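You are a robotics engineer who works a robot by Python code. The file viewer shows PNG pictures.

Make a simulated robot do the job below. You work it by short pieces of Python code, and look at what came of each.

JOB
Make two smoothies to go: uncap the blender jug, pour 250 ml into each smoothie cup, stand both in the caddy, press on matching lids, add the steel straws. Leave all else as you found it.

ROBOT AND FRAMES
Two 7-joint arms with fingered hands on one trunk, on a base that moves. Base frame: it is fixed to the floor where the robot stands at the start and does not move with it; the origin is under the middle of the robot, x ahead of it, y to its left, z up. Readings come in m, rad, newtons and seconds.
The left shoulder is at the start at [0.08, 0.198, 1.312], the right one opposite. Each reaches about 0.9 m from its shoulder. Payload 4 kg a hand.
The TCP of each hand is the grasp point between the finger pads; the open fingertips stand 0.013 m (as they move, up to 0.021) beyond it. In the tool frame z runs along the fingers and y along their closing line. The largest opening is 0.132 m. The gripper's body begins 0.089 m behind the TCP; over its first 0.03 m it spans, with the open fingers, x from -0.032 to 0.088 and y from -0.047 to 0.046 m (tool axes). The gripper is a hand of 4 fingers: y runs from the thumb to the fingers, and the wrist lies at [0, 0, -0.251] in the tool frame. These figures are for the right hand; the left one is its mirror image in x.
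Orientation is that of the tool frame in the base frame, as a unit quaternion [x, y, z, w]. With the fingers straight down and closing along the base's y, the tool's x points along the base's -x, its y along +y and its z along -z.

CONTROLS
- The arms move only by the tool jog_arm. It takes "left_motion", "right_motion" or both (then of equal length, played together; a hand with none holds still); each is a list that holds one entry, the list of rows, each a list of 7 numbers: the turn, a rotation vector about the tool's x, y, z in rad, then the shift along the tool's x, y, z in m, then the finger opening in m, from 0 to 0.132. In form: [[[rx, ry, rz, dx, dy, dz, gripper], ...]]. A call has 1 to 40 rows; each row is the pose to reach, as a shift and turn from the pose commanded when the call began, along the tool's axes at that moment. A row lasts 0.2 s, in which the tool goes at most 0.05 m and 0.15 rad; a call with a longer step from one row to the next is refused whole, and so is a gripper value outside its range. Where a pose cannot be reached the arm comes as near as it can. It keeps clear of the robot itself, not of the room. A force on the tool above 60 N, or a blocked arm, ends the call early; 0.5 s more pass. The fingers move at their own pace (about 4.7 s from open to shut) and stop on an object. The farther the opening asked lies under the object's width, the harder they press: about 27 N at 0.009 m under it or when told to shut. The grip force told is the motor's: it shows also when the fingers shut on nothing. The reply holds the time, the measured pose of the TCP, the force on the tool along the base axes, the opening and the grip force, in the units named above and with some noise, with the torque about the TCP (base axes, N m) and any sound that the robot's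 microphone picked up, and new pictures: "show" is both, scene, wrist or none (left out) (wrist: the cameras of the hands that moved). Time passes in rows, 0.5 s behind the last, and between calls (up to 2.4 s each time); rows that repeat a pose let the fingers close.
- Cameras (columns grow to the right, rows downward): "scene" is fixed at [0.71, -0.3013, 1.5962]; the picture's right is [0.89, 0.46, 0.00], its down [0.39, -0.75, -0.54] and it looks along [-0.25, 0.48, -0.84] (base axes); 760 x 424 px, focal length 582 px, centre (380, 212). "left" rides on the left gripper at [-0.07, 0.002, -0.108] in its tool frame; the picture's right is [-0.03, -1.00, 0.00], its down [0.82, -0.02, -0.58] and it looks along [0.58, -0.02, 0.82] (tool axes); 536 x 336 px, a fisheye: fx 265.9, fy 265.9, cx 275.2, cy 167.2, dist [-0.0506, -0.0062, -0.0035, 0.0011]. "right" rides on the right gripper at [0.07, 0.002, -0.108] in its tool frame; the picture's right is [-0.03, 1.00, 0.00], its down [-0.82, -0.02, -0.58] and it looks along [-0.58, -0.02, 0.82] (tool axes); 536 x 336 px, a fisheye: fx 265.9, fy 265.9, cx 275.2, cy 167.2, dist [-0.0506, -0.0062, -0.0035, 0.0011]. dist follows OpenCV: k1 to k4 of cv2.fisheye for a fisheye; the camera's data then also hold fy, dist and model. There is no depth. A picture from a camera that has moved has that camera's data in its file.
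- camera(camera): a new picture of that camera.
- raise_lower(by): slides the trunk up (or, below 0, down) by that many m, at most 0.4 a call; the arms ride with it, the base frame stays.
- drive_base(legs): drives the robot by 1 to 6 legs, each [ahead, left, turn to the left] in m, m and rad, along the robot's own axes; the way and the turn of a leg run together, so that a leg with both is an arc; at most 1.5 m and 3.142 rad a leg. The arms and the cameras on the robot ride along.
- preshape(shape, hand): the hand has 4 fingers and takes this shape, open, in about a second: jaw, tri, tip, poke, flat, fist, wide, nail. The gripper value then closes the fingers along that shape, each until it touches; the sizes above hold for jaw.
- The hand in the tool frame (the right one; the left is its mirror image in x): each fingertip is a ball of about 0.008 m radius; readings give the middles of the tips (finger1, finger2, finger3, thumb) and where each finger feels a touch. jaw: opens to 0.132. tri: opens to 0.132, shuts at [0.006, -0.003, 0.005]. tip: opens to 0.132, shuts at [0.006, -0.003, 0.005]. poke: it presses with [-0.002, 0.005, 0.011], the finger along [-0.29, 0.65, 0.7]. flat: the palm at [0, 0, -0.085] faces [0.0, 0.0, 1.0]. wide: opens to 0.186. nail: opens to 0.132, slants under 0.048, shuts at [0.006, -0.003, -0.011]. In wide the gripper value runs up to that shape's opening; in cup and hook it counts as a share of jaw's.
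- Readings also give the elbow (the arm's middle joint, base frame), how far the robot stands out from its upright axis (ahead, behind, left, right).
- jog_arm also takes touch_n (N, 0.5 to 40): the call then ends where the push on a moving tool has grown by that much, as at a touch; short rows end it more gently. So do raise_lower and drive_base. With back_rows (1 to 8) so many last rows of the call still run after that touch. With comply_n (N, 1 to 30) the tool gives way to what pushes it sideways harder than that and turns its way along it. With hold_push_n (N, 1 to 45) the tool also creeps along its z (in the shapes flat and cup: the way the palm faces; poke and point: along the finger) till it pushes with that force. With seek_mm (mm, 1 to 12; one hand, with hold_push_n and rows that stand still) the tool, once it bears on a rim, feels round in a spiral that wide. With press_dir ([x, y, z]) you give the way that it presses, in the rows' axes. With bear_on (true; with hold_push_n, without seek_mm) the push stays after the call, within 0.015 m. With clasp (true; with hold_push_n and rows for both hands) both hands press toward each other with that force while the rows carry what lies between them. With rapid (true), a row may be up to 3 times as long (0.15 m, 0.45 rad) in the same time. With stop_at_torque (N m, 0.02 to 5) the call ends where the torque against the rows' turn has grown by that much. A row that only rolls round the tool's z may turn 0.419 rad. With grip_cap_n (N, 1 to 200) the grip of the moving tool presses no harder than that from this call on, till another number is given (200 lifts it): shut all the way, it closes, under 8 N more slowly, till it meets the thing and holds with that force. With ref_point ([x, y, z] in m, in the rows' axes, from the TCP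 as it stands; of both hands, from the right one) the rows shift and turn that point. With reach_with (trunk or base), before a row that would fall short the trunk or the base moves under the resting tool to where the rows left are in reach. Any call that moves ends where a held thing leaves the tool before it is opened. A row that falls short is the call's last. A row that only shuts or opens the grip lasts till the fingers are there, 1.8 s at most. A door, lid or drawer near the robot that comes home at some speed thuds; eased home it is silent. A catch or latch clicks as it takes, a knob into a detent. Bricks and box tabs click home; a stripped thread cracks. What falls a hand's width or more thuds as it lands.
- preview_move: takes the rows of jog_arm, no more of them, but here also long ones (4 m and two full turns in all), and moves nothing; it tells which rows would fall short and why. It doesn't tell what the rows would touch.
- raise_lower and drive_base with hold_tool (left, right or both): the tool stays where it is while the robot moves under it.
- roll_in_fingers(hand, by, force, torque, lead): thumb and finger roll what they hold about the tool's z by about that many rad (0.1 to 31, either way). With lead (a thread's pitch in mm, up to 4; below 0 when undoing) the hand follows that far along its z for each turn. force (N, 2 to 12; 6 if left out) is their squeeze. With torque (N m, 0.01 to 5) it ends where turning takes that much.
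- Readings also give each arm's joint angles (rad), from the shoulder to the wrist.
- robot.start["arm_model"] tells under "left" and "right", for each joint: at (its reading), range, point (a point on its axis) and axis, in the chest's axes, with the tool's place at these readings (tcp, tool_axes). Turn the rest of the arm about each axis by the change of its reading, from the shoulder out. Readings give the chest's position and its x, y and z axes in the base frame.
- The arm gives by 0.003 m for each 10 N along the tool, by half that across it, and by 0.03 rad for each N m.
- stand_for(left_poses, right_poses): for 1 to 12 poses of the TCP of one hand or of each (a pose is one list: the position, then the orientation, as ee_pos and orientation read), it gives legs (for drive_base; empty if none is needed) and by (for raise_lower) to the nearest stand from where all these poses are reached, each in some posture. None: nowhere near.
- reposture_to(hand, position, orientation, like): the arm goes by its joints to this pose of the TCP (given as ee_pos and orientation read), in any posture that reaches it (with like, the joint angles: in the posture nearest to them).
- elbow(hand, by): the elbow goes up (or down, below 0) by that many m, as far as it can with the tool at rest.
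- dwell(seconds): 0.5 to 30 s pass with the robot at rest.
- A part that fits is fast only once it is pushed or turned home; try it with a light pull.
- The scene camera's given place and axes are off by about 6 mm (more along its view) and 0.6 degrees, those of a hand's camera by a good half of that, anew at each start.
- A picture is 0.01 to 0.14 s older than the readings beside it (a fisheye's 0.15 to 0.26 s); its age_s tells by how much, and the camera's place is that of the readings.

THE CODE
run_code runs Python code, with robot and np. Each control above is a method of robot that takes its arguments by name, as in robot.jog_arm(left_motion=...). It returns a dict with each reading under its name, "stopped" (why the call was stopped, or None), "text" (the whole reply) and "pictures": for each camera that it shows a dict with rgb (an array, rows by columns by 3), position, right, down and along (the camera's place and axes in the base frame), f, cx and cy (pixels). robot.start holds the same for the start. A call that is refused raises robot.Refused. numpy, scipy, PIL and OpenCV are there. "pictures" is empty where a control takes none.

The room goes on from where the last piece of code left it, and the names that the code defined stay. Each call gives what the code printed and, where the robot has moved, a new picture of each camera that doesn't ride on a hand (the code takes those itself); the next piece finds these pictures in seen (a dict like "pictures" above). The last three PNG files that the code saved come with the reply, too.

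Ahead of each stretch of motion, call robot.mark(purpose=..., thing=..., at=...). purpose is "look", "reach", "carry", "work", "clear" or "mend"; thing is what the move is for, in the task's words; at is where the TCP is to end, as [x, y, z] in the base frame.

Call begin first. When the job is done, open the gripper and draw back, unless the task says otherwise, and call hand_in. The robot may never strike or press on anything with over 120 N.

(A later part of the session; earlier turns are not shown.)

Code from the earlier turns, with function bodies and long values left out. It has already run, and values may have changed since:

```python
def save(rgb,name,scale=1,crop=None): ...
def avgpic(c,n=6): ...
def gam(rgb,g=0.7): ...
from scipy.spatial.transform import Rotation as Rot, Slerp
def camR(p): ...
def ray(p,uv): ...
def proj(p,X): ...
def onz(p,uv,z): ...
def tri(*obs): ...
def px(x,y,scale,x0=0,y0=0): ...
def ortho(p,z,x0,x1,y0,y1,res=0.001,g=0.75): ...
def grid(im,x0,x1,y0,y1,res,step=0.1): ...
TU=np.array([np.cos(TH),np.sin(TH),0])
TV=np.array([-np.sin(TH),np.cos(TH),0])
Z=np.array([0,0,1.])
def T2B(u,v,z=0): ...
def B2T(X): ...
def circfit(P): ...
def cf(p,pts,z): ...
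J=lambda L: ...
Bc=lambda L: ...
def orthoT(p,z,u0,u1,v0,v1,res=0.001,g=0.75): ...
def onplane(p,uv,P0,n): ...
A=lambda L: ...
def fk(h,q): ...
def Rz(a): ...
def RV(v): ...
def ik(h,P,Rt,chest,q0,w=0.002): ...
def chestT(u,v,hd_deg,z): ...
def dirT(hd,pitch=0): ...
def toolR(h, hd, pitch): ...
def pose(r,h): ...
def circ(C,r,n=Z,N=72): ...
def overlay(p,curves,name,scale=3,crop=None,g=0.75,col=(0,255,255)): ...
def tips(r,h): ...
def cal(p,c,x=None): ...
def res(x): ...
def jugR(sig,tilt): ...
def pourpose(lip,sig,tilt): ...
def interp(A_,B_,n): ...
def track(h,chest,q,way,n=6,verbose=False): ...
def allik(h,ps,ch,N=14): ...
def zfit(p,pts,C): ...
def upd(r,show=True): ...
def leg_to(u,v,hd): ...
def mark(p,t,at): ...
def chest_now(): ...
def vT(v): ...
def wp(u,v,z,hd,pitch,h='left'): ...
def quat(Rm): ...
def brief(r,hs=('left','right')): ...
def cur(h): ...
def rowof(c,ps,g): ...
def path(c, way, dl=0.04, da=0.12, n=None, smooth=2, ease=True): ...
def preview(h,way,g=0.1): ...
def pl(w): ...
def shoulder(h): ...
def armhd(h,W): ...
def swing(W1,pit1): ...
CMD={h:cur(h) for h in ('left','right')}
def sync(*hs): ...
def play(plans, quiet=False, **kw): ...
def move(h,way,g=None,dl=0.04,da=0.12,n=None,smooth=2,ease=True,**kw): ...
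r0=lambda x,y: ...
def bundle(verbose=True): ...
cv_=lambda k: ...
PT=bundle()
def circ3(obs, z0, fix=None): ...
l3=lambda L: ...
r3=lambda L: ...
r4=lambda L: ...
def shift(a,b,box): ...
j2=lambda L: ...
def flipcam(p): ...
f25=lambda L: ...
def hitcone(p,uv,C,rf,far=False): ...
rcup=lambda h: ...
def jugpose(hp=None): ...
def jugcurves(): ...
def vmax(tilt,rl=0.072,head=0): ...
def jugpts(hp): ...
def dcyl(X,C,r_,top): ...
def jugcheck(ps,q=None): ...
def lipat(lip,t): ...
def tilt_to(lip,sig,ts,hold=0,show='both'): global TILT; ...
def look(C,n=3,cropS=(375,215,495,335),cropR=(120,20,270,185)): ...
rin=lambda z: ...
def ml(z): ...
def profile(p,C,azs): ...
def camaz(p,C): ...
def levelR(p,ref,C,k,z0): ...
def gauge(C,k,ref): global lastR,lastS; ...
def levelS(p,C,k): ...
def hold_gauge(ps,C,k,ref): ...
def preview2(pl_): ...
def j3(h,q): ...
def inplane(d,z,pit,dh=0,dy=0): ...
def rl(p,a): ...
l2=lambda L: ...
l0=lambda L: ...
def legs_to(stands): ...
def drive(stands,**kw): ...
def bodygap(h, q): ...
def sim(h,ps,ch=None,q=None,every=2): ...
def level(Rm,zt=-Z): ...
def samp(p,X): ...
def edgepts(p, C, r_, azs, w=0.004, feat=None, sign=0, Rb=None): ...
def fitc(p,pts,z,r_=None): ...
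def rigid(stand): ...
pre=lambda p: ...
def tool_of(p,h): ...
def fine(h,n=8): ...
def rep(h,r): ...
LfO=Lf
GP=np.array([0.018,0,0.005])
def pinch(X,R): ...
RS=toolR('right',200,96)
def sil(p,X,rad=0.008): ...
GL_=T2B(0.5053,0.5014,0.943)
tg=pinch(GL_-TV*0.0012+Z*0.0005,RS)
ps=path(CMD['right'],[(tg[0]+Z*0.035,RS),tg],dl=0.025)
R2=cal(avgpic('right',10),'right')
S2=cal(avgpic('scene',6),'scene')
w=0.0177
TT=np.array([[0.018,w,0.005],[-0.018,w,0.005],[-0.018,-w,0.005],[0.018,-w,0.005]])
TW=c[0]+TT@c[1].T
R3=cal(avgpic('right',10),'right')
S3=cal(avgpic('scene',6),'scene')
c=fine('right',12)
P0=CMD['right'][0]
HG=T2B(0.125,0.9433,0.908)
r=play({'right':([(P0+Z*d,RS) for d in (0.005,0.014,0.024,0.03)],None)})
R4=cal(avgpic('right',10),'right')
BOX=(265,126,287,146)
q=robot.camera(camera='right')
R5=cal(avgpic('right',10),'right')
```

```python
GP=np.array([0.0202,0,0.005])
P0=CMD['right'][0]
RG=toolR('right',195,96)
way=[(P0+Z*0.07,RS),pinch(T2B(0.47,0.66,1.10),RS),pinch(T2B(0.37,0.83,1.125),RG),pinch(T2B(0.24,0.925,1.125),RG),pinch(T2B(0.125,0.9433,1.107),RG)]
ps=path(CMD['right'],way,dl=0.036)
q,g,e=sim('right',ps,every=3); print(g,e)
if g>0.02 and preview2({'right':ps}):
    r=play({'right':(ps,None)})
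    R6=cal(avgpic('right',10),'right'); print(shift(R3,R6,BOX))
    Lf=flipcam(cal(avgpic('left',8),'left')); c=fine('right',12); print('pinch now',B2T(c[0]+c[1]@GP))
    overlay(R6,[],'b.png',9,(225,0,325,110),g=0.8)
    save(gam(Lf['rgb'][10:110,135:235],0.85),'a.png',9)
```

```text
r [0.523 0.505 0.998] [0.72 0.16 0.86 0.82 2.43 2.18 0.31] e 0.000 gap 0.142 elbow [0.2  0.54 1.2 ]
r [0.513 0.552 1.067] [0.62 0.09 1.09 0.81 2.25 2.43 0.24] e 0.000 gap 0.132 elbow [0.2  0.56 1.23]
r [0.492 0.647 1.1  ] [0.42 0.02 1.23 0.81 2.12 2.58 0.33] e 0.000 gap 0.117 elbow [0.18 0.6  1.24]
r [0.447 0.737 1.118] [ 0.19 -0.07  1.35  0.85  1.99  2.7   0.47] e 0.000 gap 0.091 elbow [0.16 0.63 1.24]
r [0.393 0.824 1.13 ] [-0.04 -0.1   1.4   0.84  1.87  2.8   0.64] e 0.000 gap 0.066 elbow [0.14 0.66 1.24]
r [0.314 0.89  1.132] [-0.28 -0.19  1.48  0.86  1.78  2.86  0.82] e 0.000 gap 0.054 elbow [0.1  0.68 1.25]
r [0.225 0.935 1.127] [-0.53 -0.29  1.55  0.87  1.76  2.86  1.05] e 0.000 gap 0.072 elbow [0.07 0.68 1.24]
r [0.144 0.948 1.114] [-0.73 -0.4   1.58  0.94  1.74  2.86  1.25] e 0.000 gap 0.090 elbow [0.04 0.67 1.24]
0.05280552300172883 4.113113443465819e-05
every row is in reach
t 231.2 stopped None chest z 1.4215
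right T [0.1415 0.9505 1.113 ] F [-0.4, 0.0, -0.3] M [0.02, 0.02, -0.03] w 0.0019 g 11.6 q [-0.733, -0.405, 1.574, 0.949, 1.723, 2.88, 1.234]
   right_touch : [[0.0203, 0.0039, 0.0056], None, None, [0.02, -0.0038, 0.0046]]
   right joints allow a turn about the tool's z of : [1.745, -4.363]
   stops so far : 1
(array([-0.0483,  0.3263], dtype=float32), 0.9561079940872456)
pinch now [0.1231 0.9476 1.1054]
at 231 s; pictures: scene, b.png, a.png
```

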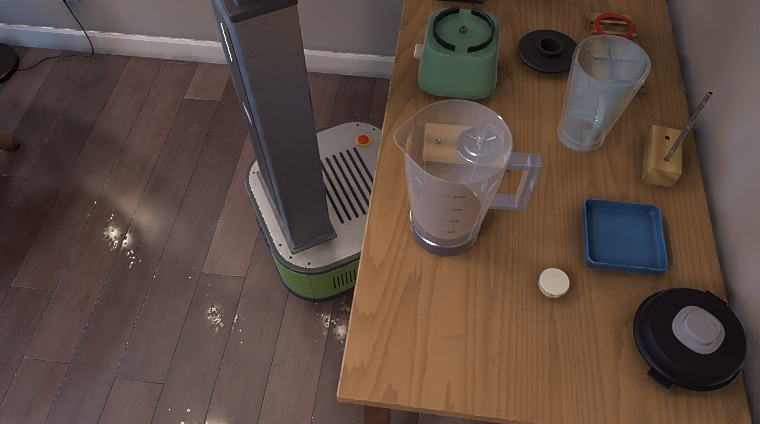

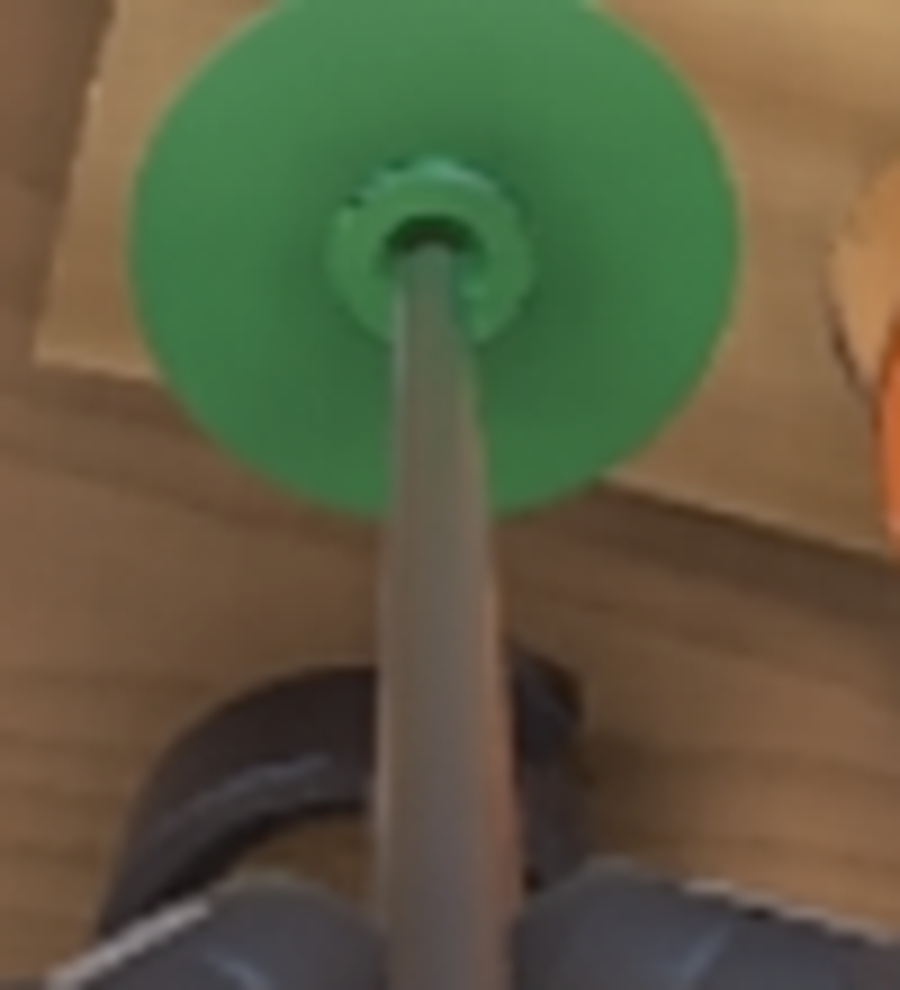

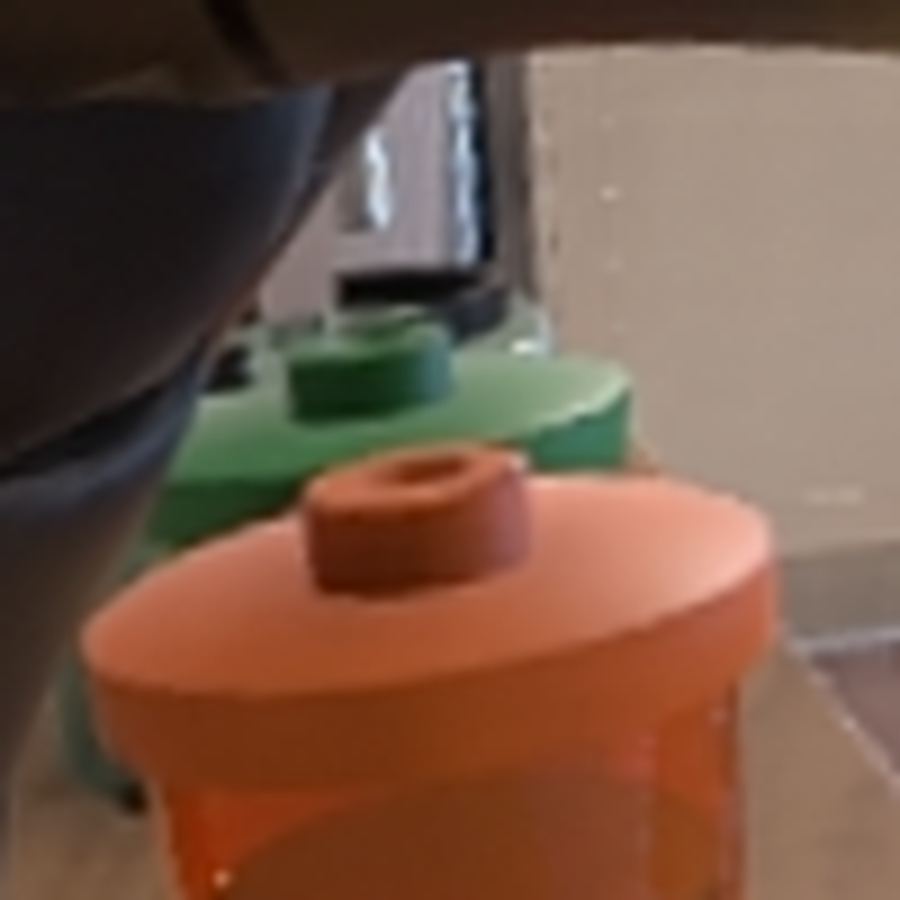

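```python
L6=Lf
a=gam(L6['rgb'][10:65,150:205],0.85); b=gam(LfO['rgb'][10:65,150:205],0.85)
d=np.clip(128+3*(a.astype(float)-b*a.mean()/b.mean()),0,255).astype(np.uint8)
save(np.hstack([a,d]),'a.png',14)
overlay(R6,[],'b.png',20,(253,10,293,55),g=0.7)
```

```text
at 231 s; pictures: a.png, b.png
```

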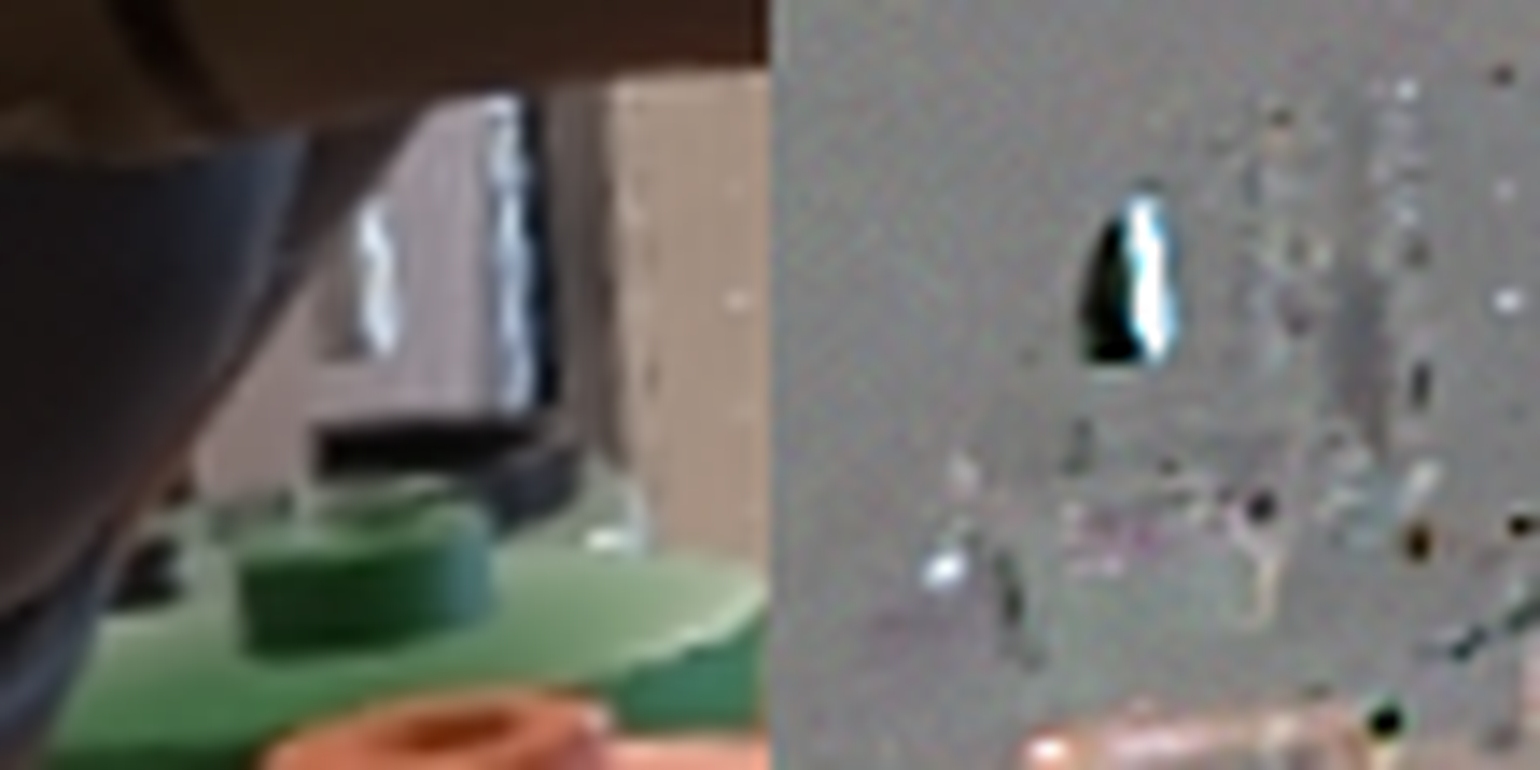

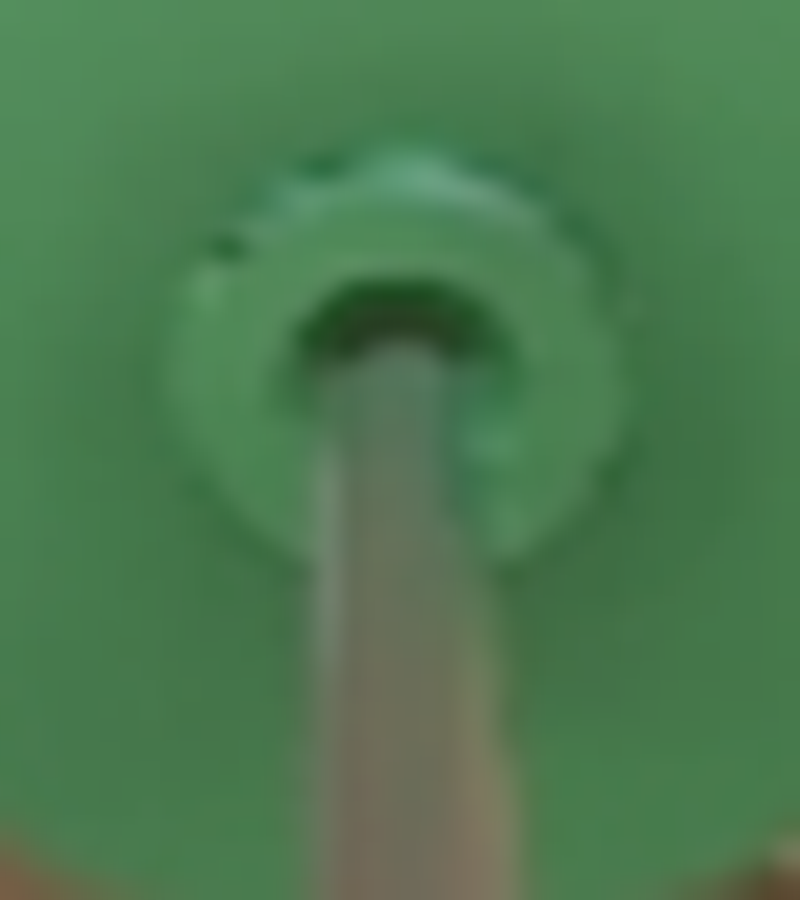

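```python
Xt,e1=tri((R6,px(396,405,20,253,10)),(L6,px(360,352,14,150,10)))
Xh,e2=tri((R6,px(398,388,20,253,10)),(L6,px(364,520,14,150,10)))
print(B2T(Xt),e1,B2T(Xh),e2,'tip-hole mm',vT((Xt-Xh)*1000))
Pp=c[0]+c[1]@GP; print('pinch',B2T(Pp),'tip-pinch',vT(Xt-Pp),'tip in tool',c[1].T@(Xt-c[0]))
print('rot err',vT(Rot.from_matrix(c[1]@RG.T).as_rotvec()))
print('hole by right cam',B2T(onz(R6,px(398,388,20,253,10),0.908)))
```

```text
[0.1209 0.9442 0.9283] [0.0001, 0.0001] [0.1224 0.9448 0.911 ] [0.0008, 0.0008] tip-hole mm [-1.526 -0.588 17.252]
pinch [0.1231 0.9476 1.1054] tip-pinch [-0.002 -0.003 -0.177] tip in tool [ 0.0414 -0.0021  0.1809]
rot err [-0.004  0.001 -0.001]
hole by right cam [0.1238 0.9449 0.908 ]
at 231 s; pictures: none, as the robot has not moved
```

```python
TIP=c[1].T@(Xt-c[0])
dv=(Xt-Pp)/np.linalg.norm(Xt-Pp); ax=np.cross(dv,-Z); Rc=RV(ax*0.8)
P0,R0=CMD['right']; R1_=Rc@R0
tipc=P0+R0@TIP+TU*0.001+TV*0.0006
ps=[(tipc-Z*d-R1_@TIP,R1_) for d in (0.006,0.012,0.014)]
r=play({'right':(ps,None)})
def holeview(xl=150,yl=10):
    Rr=cal(avgpic('right',10),'right'); Ll=flipcam(cal(avgpic('left',8),'left')); cc=fine('right',12)
    print('pinch',B2T(cc[0]+cc[1]@GP),'tip',B2T(cc[0]+cc[1]@TIP))
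    a=gam(Ll['rgb'][yl:yl+55,xl:xl+55],0.85); b=gam(LfO['rgb'][yl:yl+55,xl:xl+55],0.85)
    d=np.clip(128+3*(a.astype(float)-b*a.mean()/b.mean()),0,255).astype(np.uint8)
    save(np.hstack([a,d]),'a.png',14); overlay(Rr,[],'b.png',20,(253,10,293,55),g=0.7)
    return Rr,Ll,cc
R7,L7,c=holeview()
```

```text
t 232.8 stopped None chest z 1.4215
right T [0.1425 0.9452 1.0969] F [-0.5, -0.2, 0.1] M [0.0, 0.0, 0.01] w 0.0019 g 12.5 q [-0.735, -0.417, 1.473, 1.072, 1.754, 2.84, 1.269]
   right_touch : [[0.0201, 0.004, 0.0051], None, None, [0.0199, -0.004, 0.0047]]
   right joints allow a turn about the tool's z of : [1.745, -4.363]
   stops so far : 1
pinch [0.1241 0.9431 1.0902] tip [0.1242 0.9423 0.913 ]
at 233 s; pictures: scene, a.png, b.png
```

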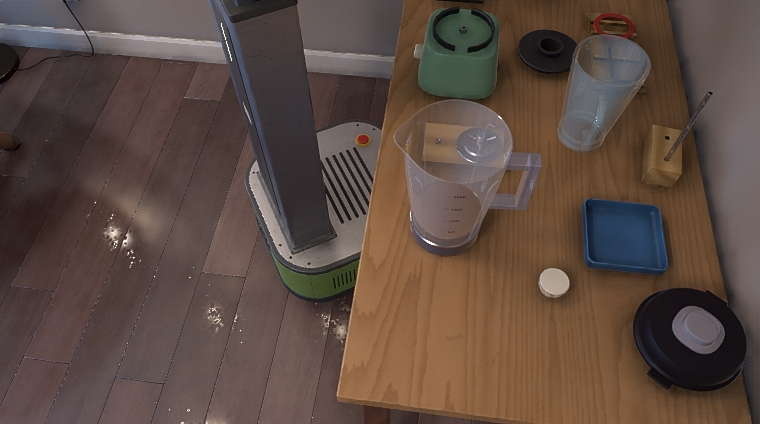

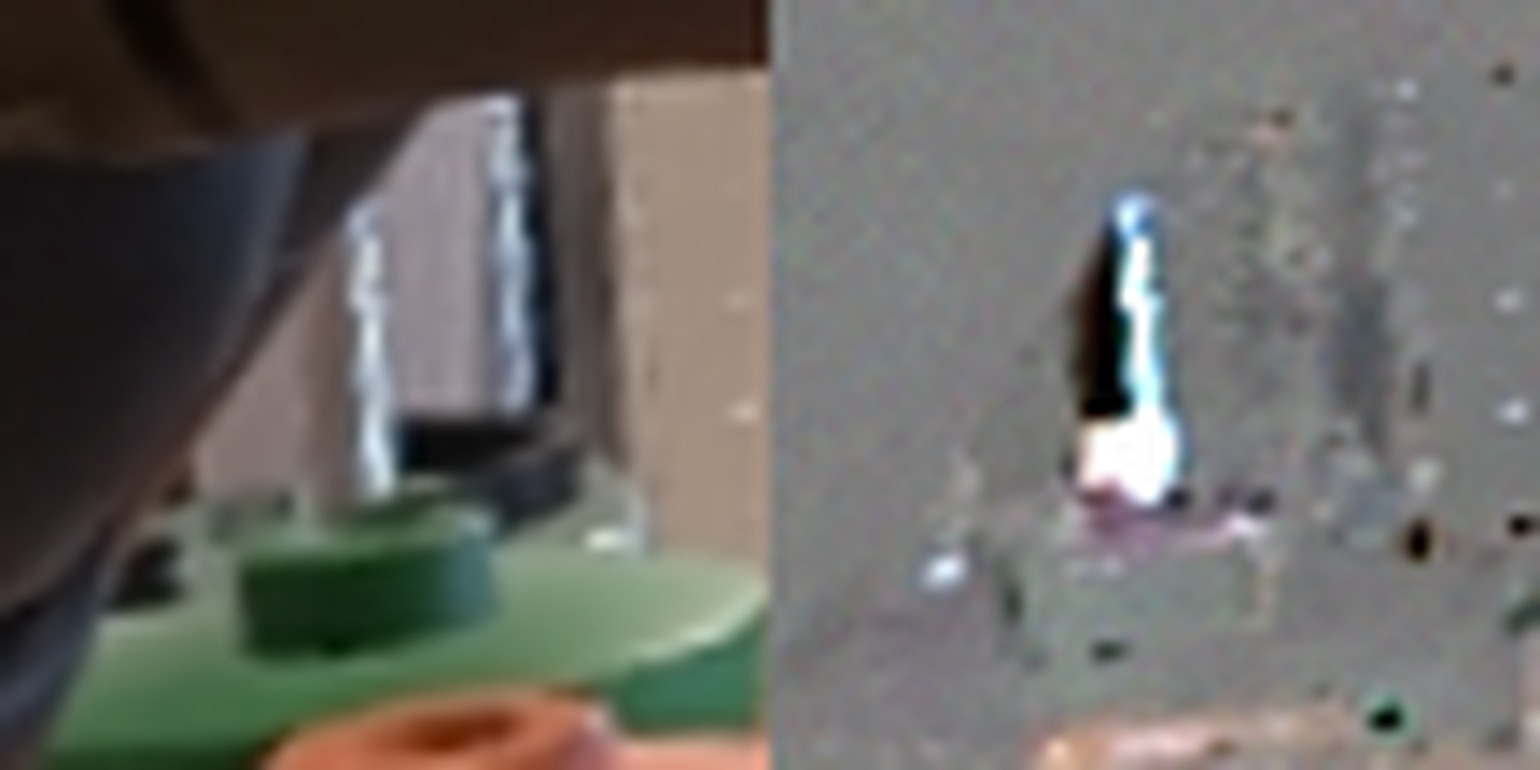

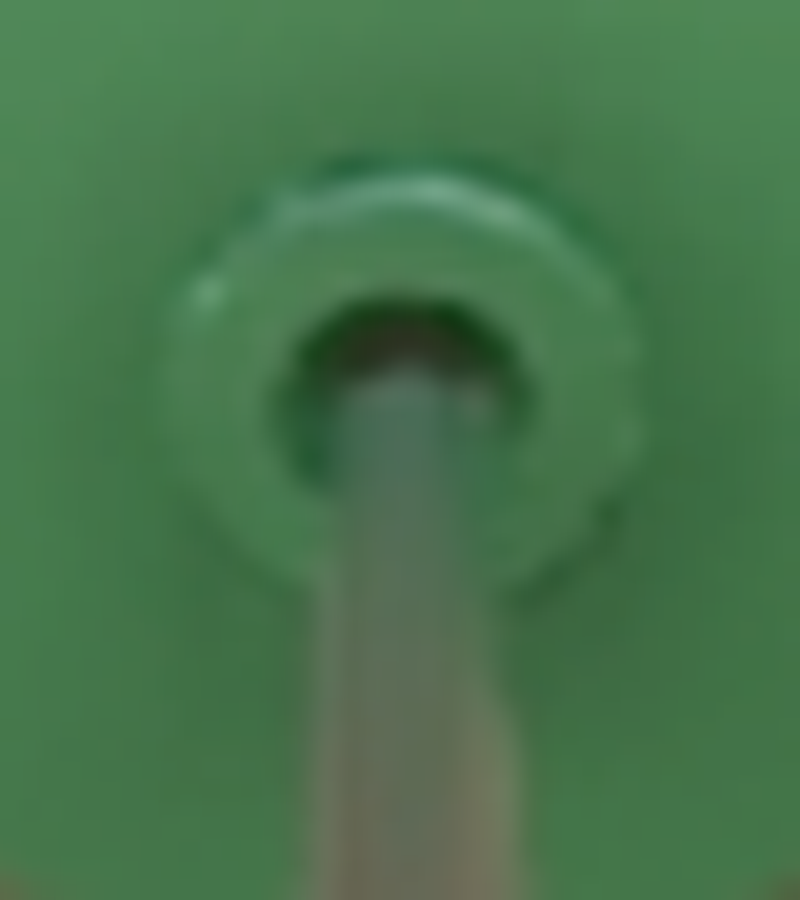

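```python
def feed(dxy,depth=0.122):
    P0,R0=CMD['right']; P0=P0+dxy
    r=play({'right':([(P0-Z*d,R0) for d in (0.004,0.009,0.014,0.019)],None)},touch_n=2.5)
    if r['stopped']: return r
    ps=path(CMD['right'],[(P0-Z*depth,R0)],dl=0.016)
    r=play({'right':(ps,None)})
    if r['stopped'] or abs(r['right_ft_force'][2])>2: return r
    r=play({'right':([(P0-Z*(depth+d),R0) for d in np.arange(1,11)*0.0025],None)},touch_n=1.8)
    return r
q,g,e=sim('right',path(CMD['right'],[(CMD['right'][0]-Z*0.145,CMD['right'][1])]),every=0); print(q,g,e)
r=feed(-TU*0.0006)
R8=cal(avgpic('right',8),'right'); c=fine('right',10); print('pinch',B2T(c[0]+c[1]@GP),'tip',B2T(c[0]+c[1]@TIP)); print(shift(R3,R8,BOX))
Lf=flipcam(cal(avgpic('left',6),'left'))
overlay(R8,[],'b.png',4,(150,0,400,220),g=0.8); save(gam(Lf['rgb'][10:110,135:235],0.85),'a.png',7)
```

```text
[-0.7275 -0.2699  0.8364  1.3448  2.1859  2.3245  1.706 ] 0.08965890102796714 0.00011152105391488355
t 234.1 stopped None chest z 1.4215
right T [0.1427 0.9459 1.0796] F [0.0, -0.1, -0.7] M [0.02, -0.03, 0.01] w 0.0019 g 12.2 q [-0.737, -0.391, 1.361, 1.145, 1.792, 2.8, 1.311]
   right_touch : [[0.0192, 0.0044, 0.0044], None, None, [0.0198, -0.0034, 0.0053]]
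   right joints allow a turn about the tool's z of : [1.745, -4.538]
   stops so far : 1
t 236.1 stopped None chest z 1.4215
right T [0.1393 0.9461 0.9783] F [-0.3, 0.6, -0.6] M [0.01, 0.0, 0.0] w 0.0019 g 12.1 q [-0.74, -0.253, 0.833, 1.405, 2.077, 2.468, 1.609]
   right_touch : [[0.0195, 0.004, 0.0044], None, None, [0.0199, -0.0044, 0.0058]]
   right joints allow a turn about the tool's z of : [1.571, -4.887]
   stops so far : 1
t 238.3 stopped stopped in row 9 (right hand): the force on the tool changed by as much as was asked; the commanded pose now lies on the row's line, as far along as the tool got chest z 1.4214
right T [0.1408 0.9469 0.9605] F [-0.3, -0.2, 0.2] M [-0.01, 0.0, 0.01] w 0.0019 g 11.8 q [-0.737, -0.232, 0.763, 1.415, 2.135, 2.395, 1.663]
   right_touch : [[0.02, 0.0038, 0.005], None, None, [0.0203, -0.0042, 0.0048]]
   right joints allow a turn about the tool's z of : [1.396, -4.887]
   stops so far : 1
   stopped in row 9 (right hand) : the force on the tool changed by as much as was asked; the commanded pose now lies on the row's line, as far along as the tool got
pinch [0.1224 0.9423 0.9521] tip [0.1225 0.9413 0.7749]
(array([-1.7713, -2.1988], dtype=float32), 0.807882376535464)
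at 238 s; pictures: scene, b.png, a.png
```

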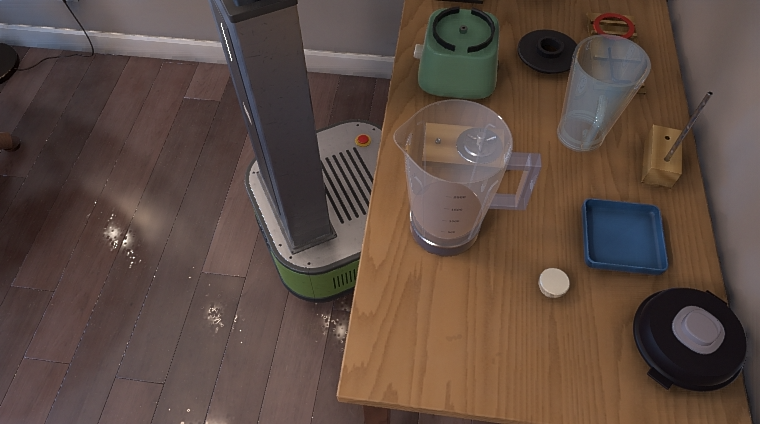

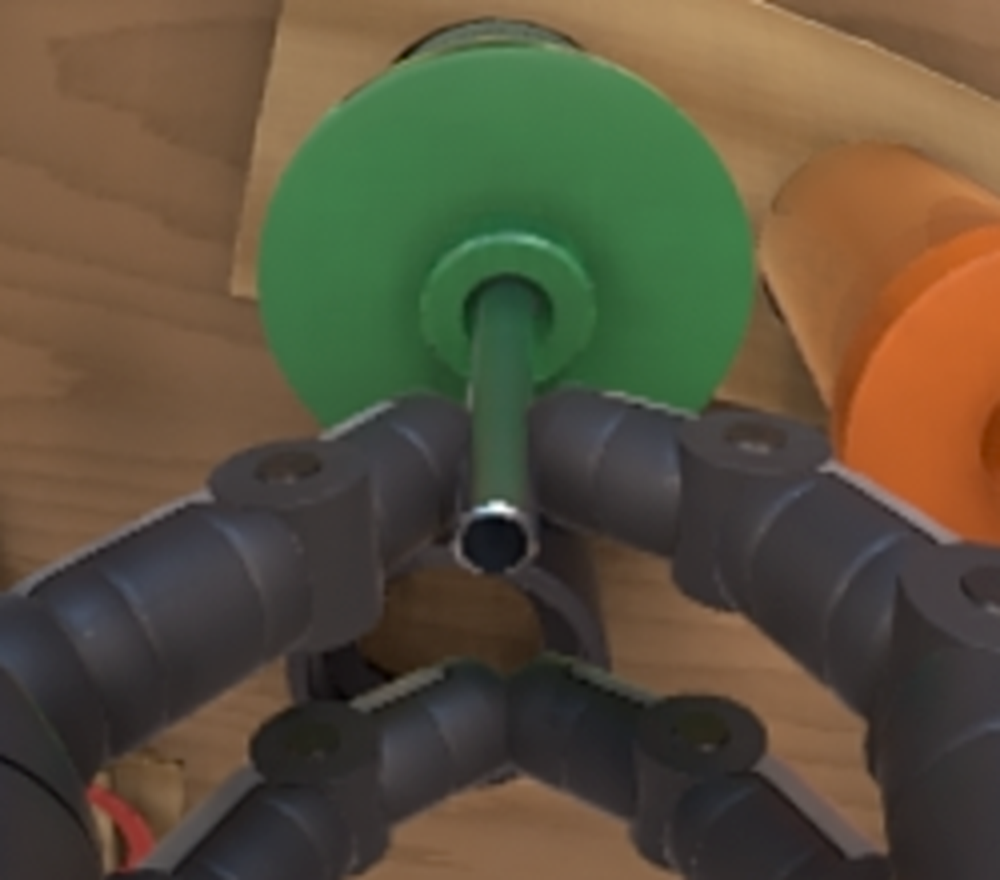

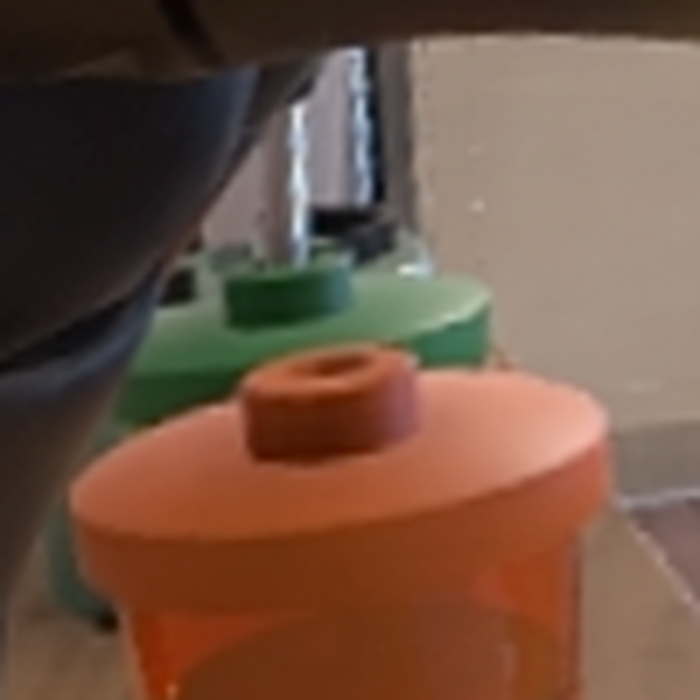

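```python
P0,R0=CMD['right']
mark('clear','steel straw',P0+Z*0.05)
ps=[(P0,R0)]*3+[(P0+Z*d,R0) for d in (0.008,0.026,0.05)]
r=play({'right':(ps,0.028)})
R9=cal(avgpic('right',8),'right'); overlay(R9,[],'c.png',4,(150,0,400,220),g=0.8)
Lf=flipcam(cal(avgpic('left',6),'left'));save(gam(Lf['rgb'][10:110,135:235],0.85),'a.png',5)
print(r.get('heard'),r.get('right_touch'))
```

```text
t 241.0 stopped None chest z 1.4214
right T [0.1415 0.945  1.0098] F [-0.2, -0.2, 1.3] M [0.0, 0.01, -0.02] w 0.0293 g 0.0 q [-0.735, -0.288, 0.96, 1.377, 1.969, 2.602, 1.489]
   right joints allow a turn about the tool's z of : [1.745, -4.712]
   stops so far : 1
None None
at 241 s; pictures: scene, c.png, a.png
```

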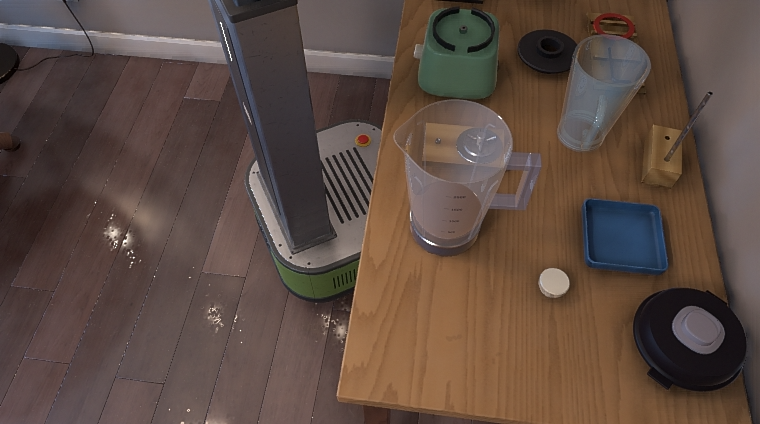

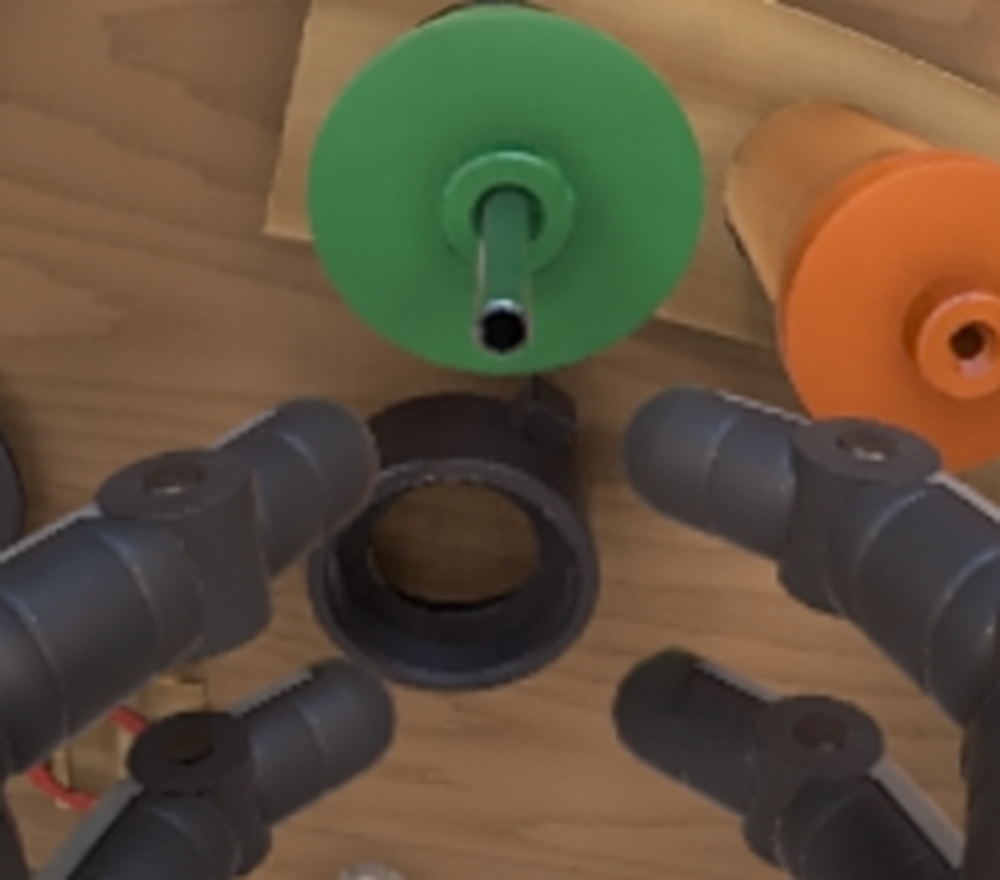

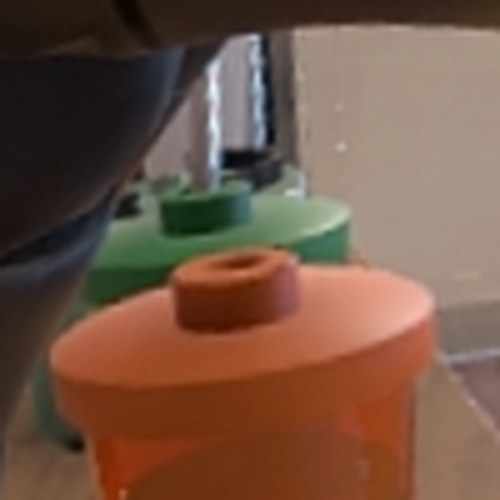

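```python
print('top',[B2T(onz(R9,px(503,327,4,150,0),z)) for z in (0.964,0.970)],'hole',B2T(onz(R9,px(509,214,4,150,0),0.908)))
X,e=tri((R8,px(497,539,4,150,0)),(R9,px(503,327,4,150,0))); print(B2T(X),e)
GP=np.array([0.018,0,0.005])
GR_=T2B(0.4960,0.4488,0.9435); tg=pinch(GR_,RS)
way=[pinch(T2B(0.29,0.87,1.03),RS),pinch(T2B(0.45,0.67,1.035),RS),(tg[0]+Z*0.075,RS),(tg[0]+Z*0.045,RS)]
ps=path(CMD['right'],way,dl=0.044)[:-1]+[(tg[0]+Z*d,RS) for d in (0.042,0.026,0.012,0.003,0)]
q,g,e=sim('right',ps,every=3); print(g,e)
if g>0.02 and preview2({'right':ps}):
    mark('reach','steel straw',tg[0])
    r=play({'right':(ps,[0.028]*(len(ps)-2)+[0.022]*2)})
    R2=cal(avgpic('right',10),'right'); S2=cal(avgpic('scene',6),'scene'); c=fine('right',12)
    print('pinch now',B2T(c[0]+c[1]@GP))
    w=0.0187; TT=np.array([[0.018,w,0.005],[-0.018,w,0.005],[-0.018,-w,0.005],[0.018,-w,0.005]]); TW=c[0]+TT@c[1].T
    Pp=c[0]+c[1]@GP
    overlay(R2,[sil(R2,X) for X in TW]+[circ(np.r_[Pp[:2],0.9622],0.004)],'b.png',5,(140,20,360,220),g=0.8)
    overlay(S2,[sil(S2,X) for X in TW],'a.png',10,(670,70,750,150),g=0.8)
```

```text
top [array([0.1261, 0.9428, 0.964 ]), array([0.1236, 0.9421, 0.97  ])] hole [0.1251 0.9446 0.908 ]
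[0.1234 0.9416 0.9707] [0.0004, 0.0004]
r [0.161 0.938 1.014] [-0.68 -0.29  0.99  1.35  1.97  2.61  1.42] e 0.000 gap 0.086 elbow [0.04 0.66 1.15]
r [0.279 0.886 1.032] [-0.33 -0.27  1.09  1.24  2.03  2.58  1.05] e 0.000 gap 0.050 elbow [0.07 0.66 1.17]
r [0.37  0.796 1.039] [-0.01 -0.25  1.14  1.17  2.1   2.54  0.76] e 0.000 gap 0.044 elbow [0.1  0.63 1.18]
r [0.45  0.693 1.041] [ 0.3  -0.12  1.1   1.03  2.19  2.47  0.52] e 0.000 gap 0.089 elbow [0.14 0.61 1.19]
r [0.488 0.571 1.034] [ 0.59 -0.02  1.06  0.93  2.28  2.39  0.31] e 0.000 gap 0.113 elbow [0.17 0.57 1.2 ]
r [0.512 0.455 1.012] [0.82 0.17 0.9  0.8  2.41 2.23 0.18] e 0.000 gap 0.140 elbow [0.2  0.53 1.21]
r [0.512 0.455 0.962] [0.82 0.19 0.77 0.8  2.51 2.06 0.27] e 0.000 gap 0.142 elbow [0.19 0.53 1.19]
r [0.512 0.455 0.95 ] [0.82 0.2  0.74 0.8  2.53 2.02 0.29] e 0.000 gap 0.143 elbow [0.19 0.53 1.19]
0.04374715111066912 3.882275194124711e-05
every row is in reach
t 246.3 stopped None chest z 1.4255
right T [0.5117 0.4522 0.9501] F [0.1, -0.2, -0.1] M [0.01, 0.0, -0.03] w 0.0221 g 0.2 q [0.826, 0.206, 0.682, 0.857, 2.52, 2.04, 0.278]
   right joints allow a turn about the tool's z of : [2.793, -3.316]
   stops so far : 1
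pinch now [0.4965 0.4489 0.9435]
at 246 s; pictures: scene, b.png, a.png
```

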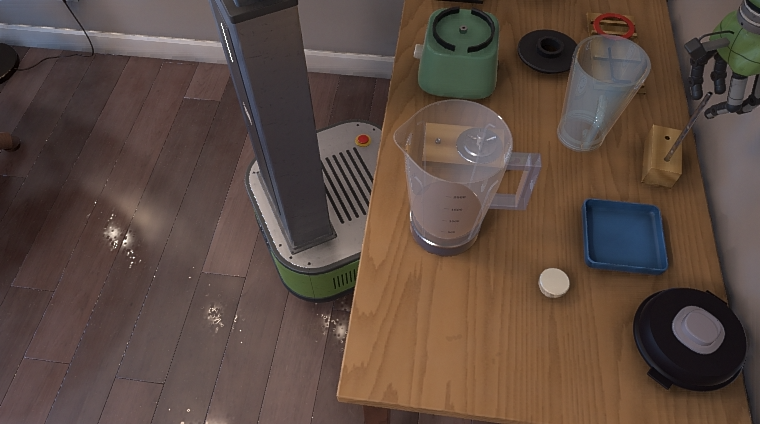

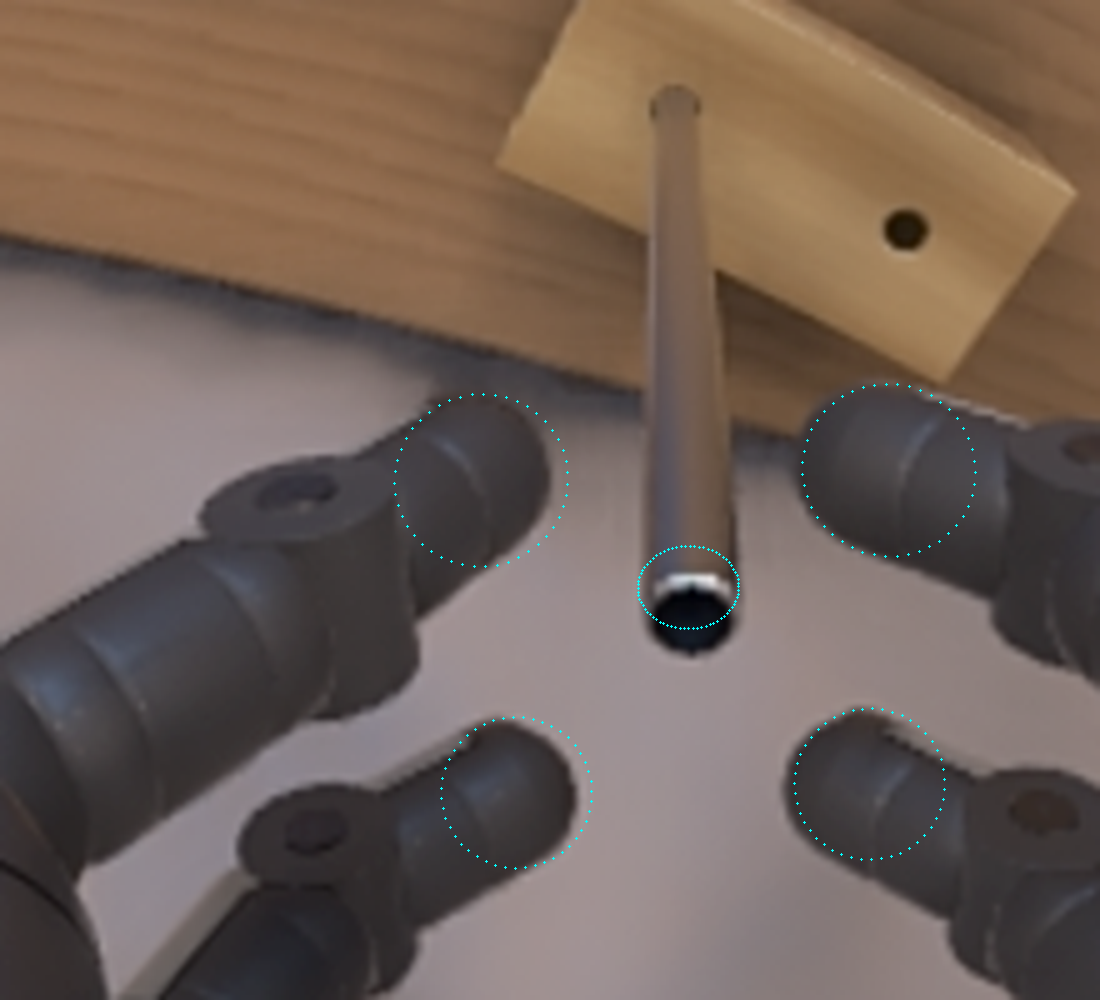

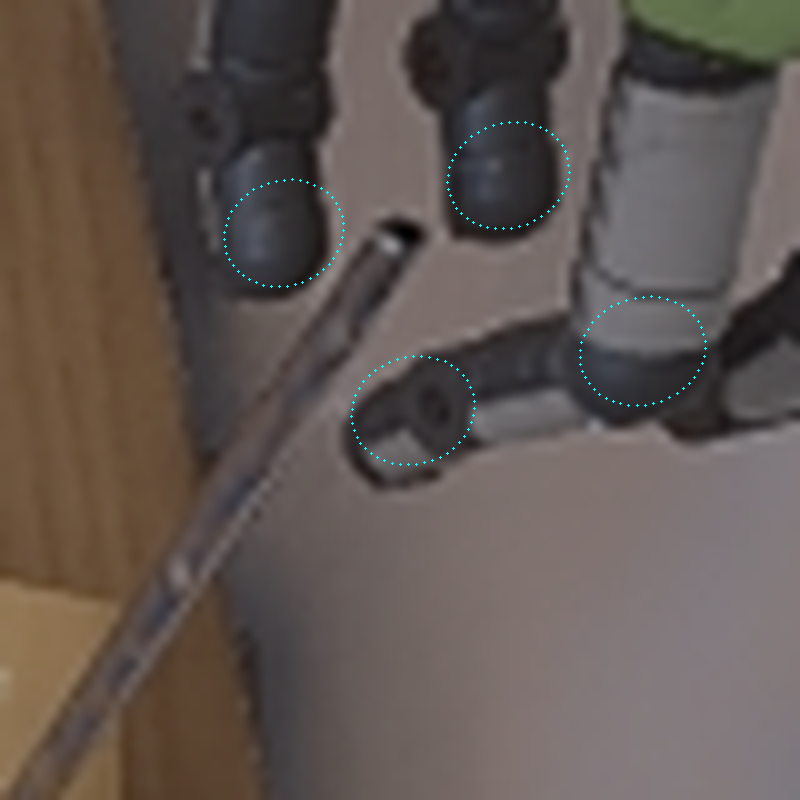

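```python
P0=CMD['right'][0]+RS@np.array([-0.0015,0.0012,0])
r=play({'right':([(P0,RS)]*5,[0.018,0.0,0.0,0.0,0.0])},grip_cap_n=12)
t_=r.get('right_touch'); R3=cal(avgpic('right',8),'right')
ok=t_ and t_[0] and t_[3] and abs(t_[0][0]-0.018)<0.0032 and abs(t_[3][0]-0.018)<0.0032
overlay(R3,[],'c.png',3,(140,20,360,220),g=0.8)
if ok:
    GP=np.array([(t_[0][0]+t_[3][0])/2,0,0.005])
    RO=toolR('right',215,96); HO=T2B(0.1255,1.046,0.908)
    way=[(P0+Z*0.085,RS),pinch(T2B(0.485,0.62,1.09),RS),pinch(T2B(0.40,0.83,1.115),toolR('right',206,96)),pinch(T2B(0.25,1.02,1.12),RO),pinch(HO+Z*0.208,RO),pinch(HO+Z*0.190,RO)]
    ps=[(P0+Z*d,RS) for d in (0.006,0.02)]; ps+=path(ps[-1],way,dl=0.038)
    q,g,e=sim('right',ps,every=3); print(g,e)
    if g>0.02 and preview2({'right':ps}):
        mark('carry','steel straw',pinch(HO+Z*0.045,RO)[0])
        r=play({'right':(ps,None)})
        R6,L6,c=holeview(155,25); print(shift(R3,R6,BOX))
```

```text
t 248.6 stopped None chest z 1.4255
right T [0.5118 0.4544 0.9503] F [0.4, -0.4, 0.1] M [0.04, -0.04, -0.01] w 0.0 g 11.9 q [0.822, 0.209, 0.679, 0.857, 2.522, 2.039, 0.283]
   left_mean force : [-0.27, -0.23, 0.13]
   right_mean force : [-0.15, -0.06, -0.32]
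   right_touch : [[0.0198, 0.0046, 0.0051], None, None, [0.02, -0.0028, 0.0047]]
   right joints allow a turn about the tool's z of : [2.793, -3.316]
   stops so far : 1
r [0.513 0.456 0.957] [0.82 0.2  0.7  0.86 2.51 2.06 0.27] e 0.000 gap 0.144 elbow [0.19 0.53 1.18]
r [0.513 0.462 1.021] [0.8  0.17 0.87 0.86 2.37 2.28 0.16] e 0.000 gap 0.140 elbow [0.2  0.53 1.21]
r [0.508 0.549 1.069] [0.63 0.09 1.05 0.88 2.22 2.48 0.2 ] e 0.000 gap 0.131 elbow [0.19 0.56 1.22]
r [0.493 0.65  1.099] [0.41 0.05 1.16 0.87 2.09 2.61 0.29] e 0.000 gap 0.122 elbow [0.19 0.6  1.23]
r [0.453 0.75  1.112] [ 0.18 -0.01  1.23  0.89  2.    2.69  0.39] e 0.000 gap 0.101 elbow [0.17 0.64 1.23]
r [0.408 0.848 1.122] [-0.06  0.04  1.22  0.87  1.94  2.74  0.52] e 0.000 gap 0.088 elbow [0.16 0.68 1.24]
r [0.342 0.934 1.125] [-0.29  0.09  1.17  0.87  1.89  2.77  0.65] e 0.000 gap 0.077 elbow [0.14 0.71 1.24]
r [0.273 1.017 1.127] [-0.5   0.24  1.02  0.86  1.89  2.75  0.81] e 0.000 gap 0.083 elbow [0.11 0.76 1.25]
r [0.174 1.05  1.123] [-0.72  0.2   1.05  0.89  1.82  2.81  0.95] e 0.000 gap 0.089 elbow [0.07 0.77 1.24]
r [0.141 1.057 1.105] [-0.79  0.19  0.97  0.96  1.83  2.79  1.04] e 0.000 gap 0.094 elbow [0.06 0.77 1.23]
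0.07307480890340406 4.324764622945165e-05
every row is in reach
t 255.1 stopped None chest z 1.4259
right T [0.1403 1.0562 1.1061] F [-0.4, -0.1, -1.6] M [0.01, 0.02, 0.05] w 0.0 g 12.3 q [-0.784, 0.199, 0.929, 1.019, 1.768, 2.862, 0.96]
   right_touch : [[0.0207, 0.0046, 0.0052], None, None, [0.0202, -0.0029, 0.0046]]
   right joints allow a turn about the tool's z of : [1.92, -4.538]
   stops so far : 1
pinch [0.1268 1.0479 1.0979] tip [0.1255 1.0445 0.9208]
(array([0.1958, 0.0753], dtype=float32), 0.8992534099164567)
at 255 s; pictures: scene, c.png, a.png, b.png
```

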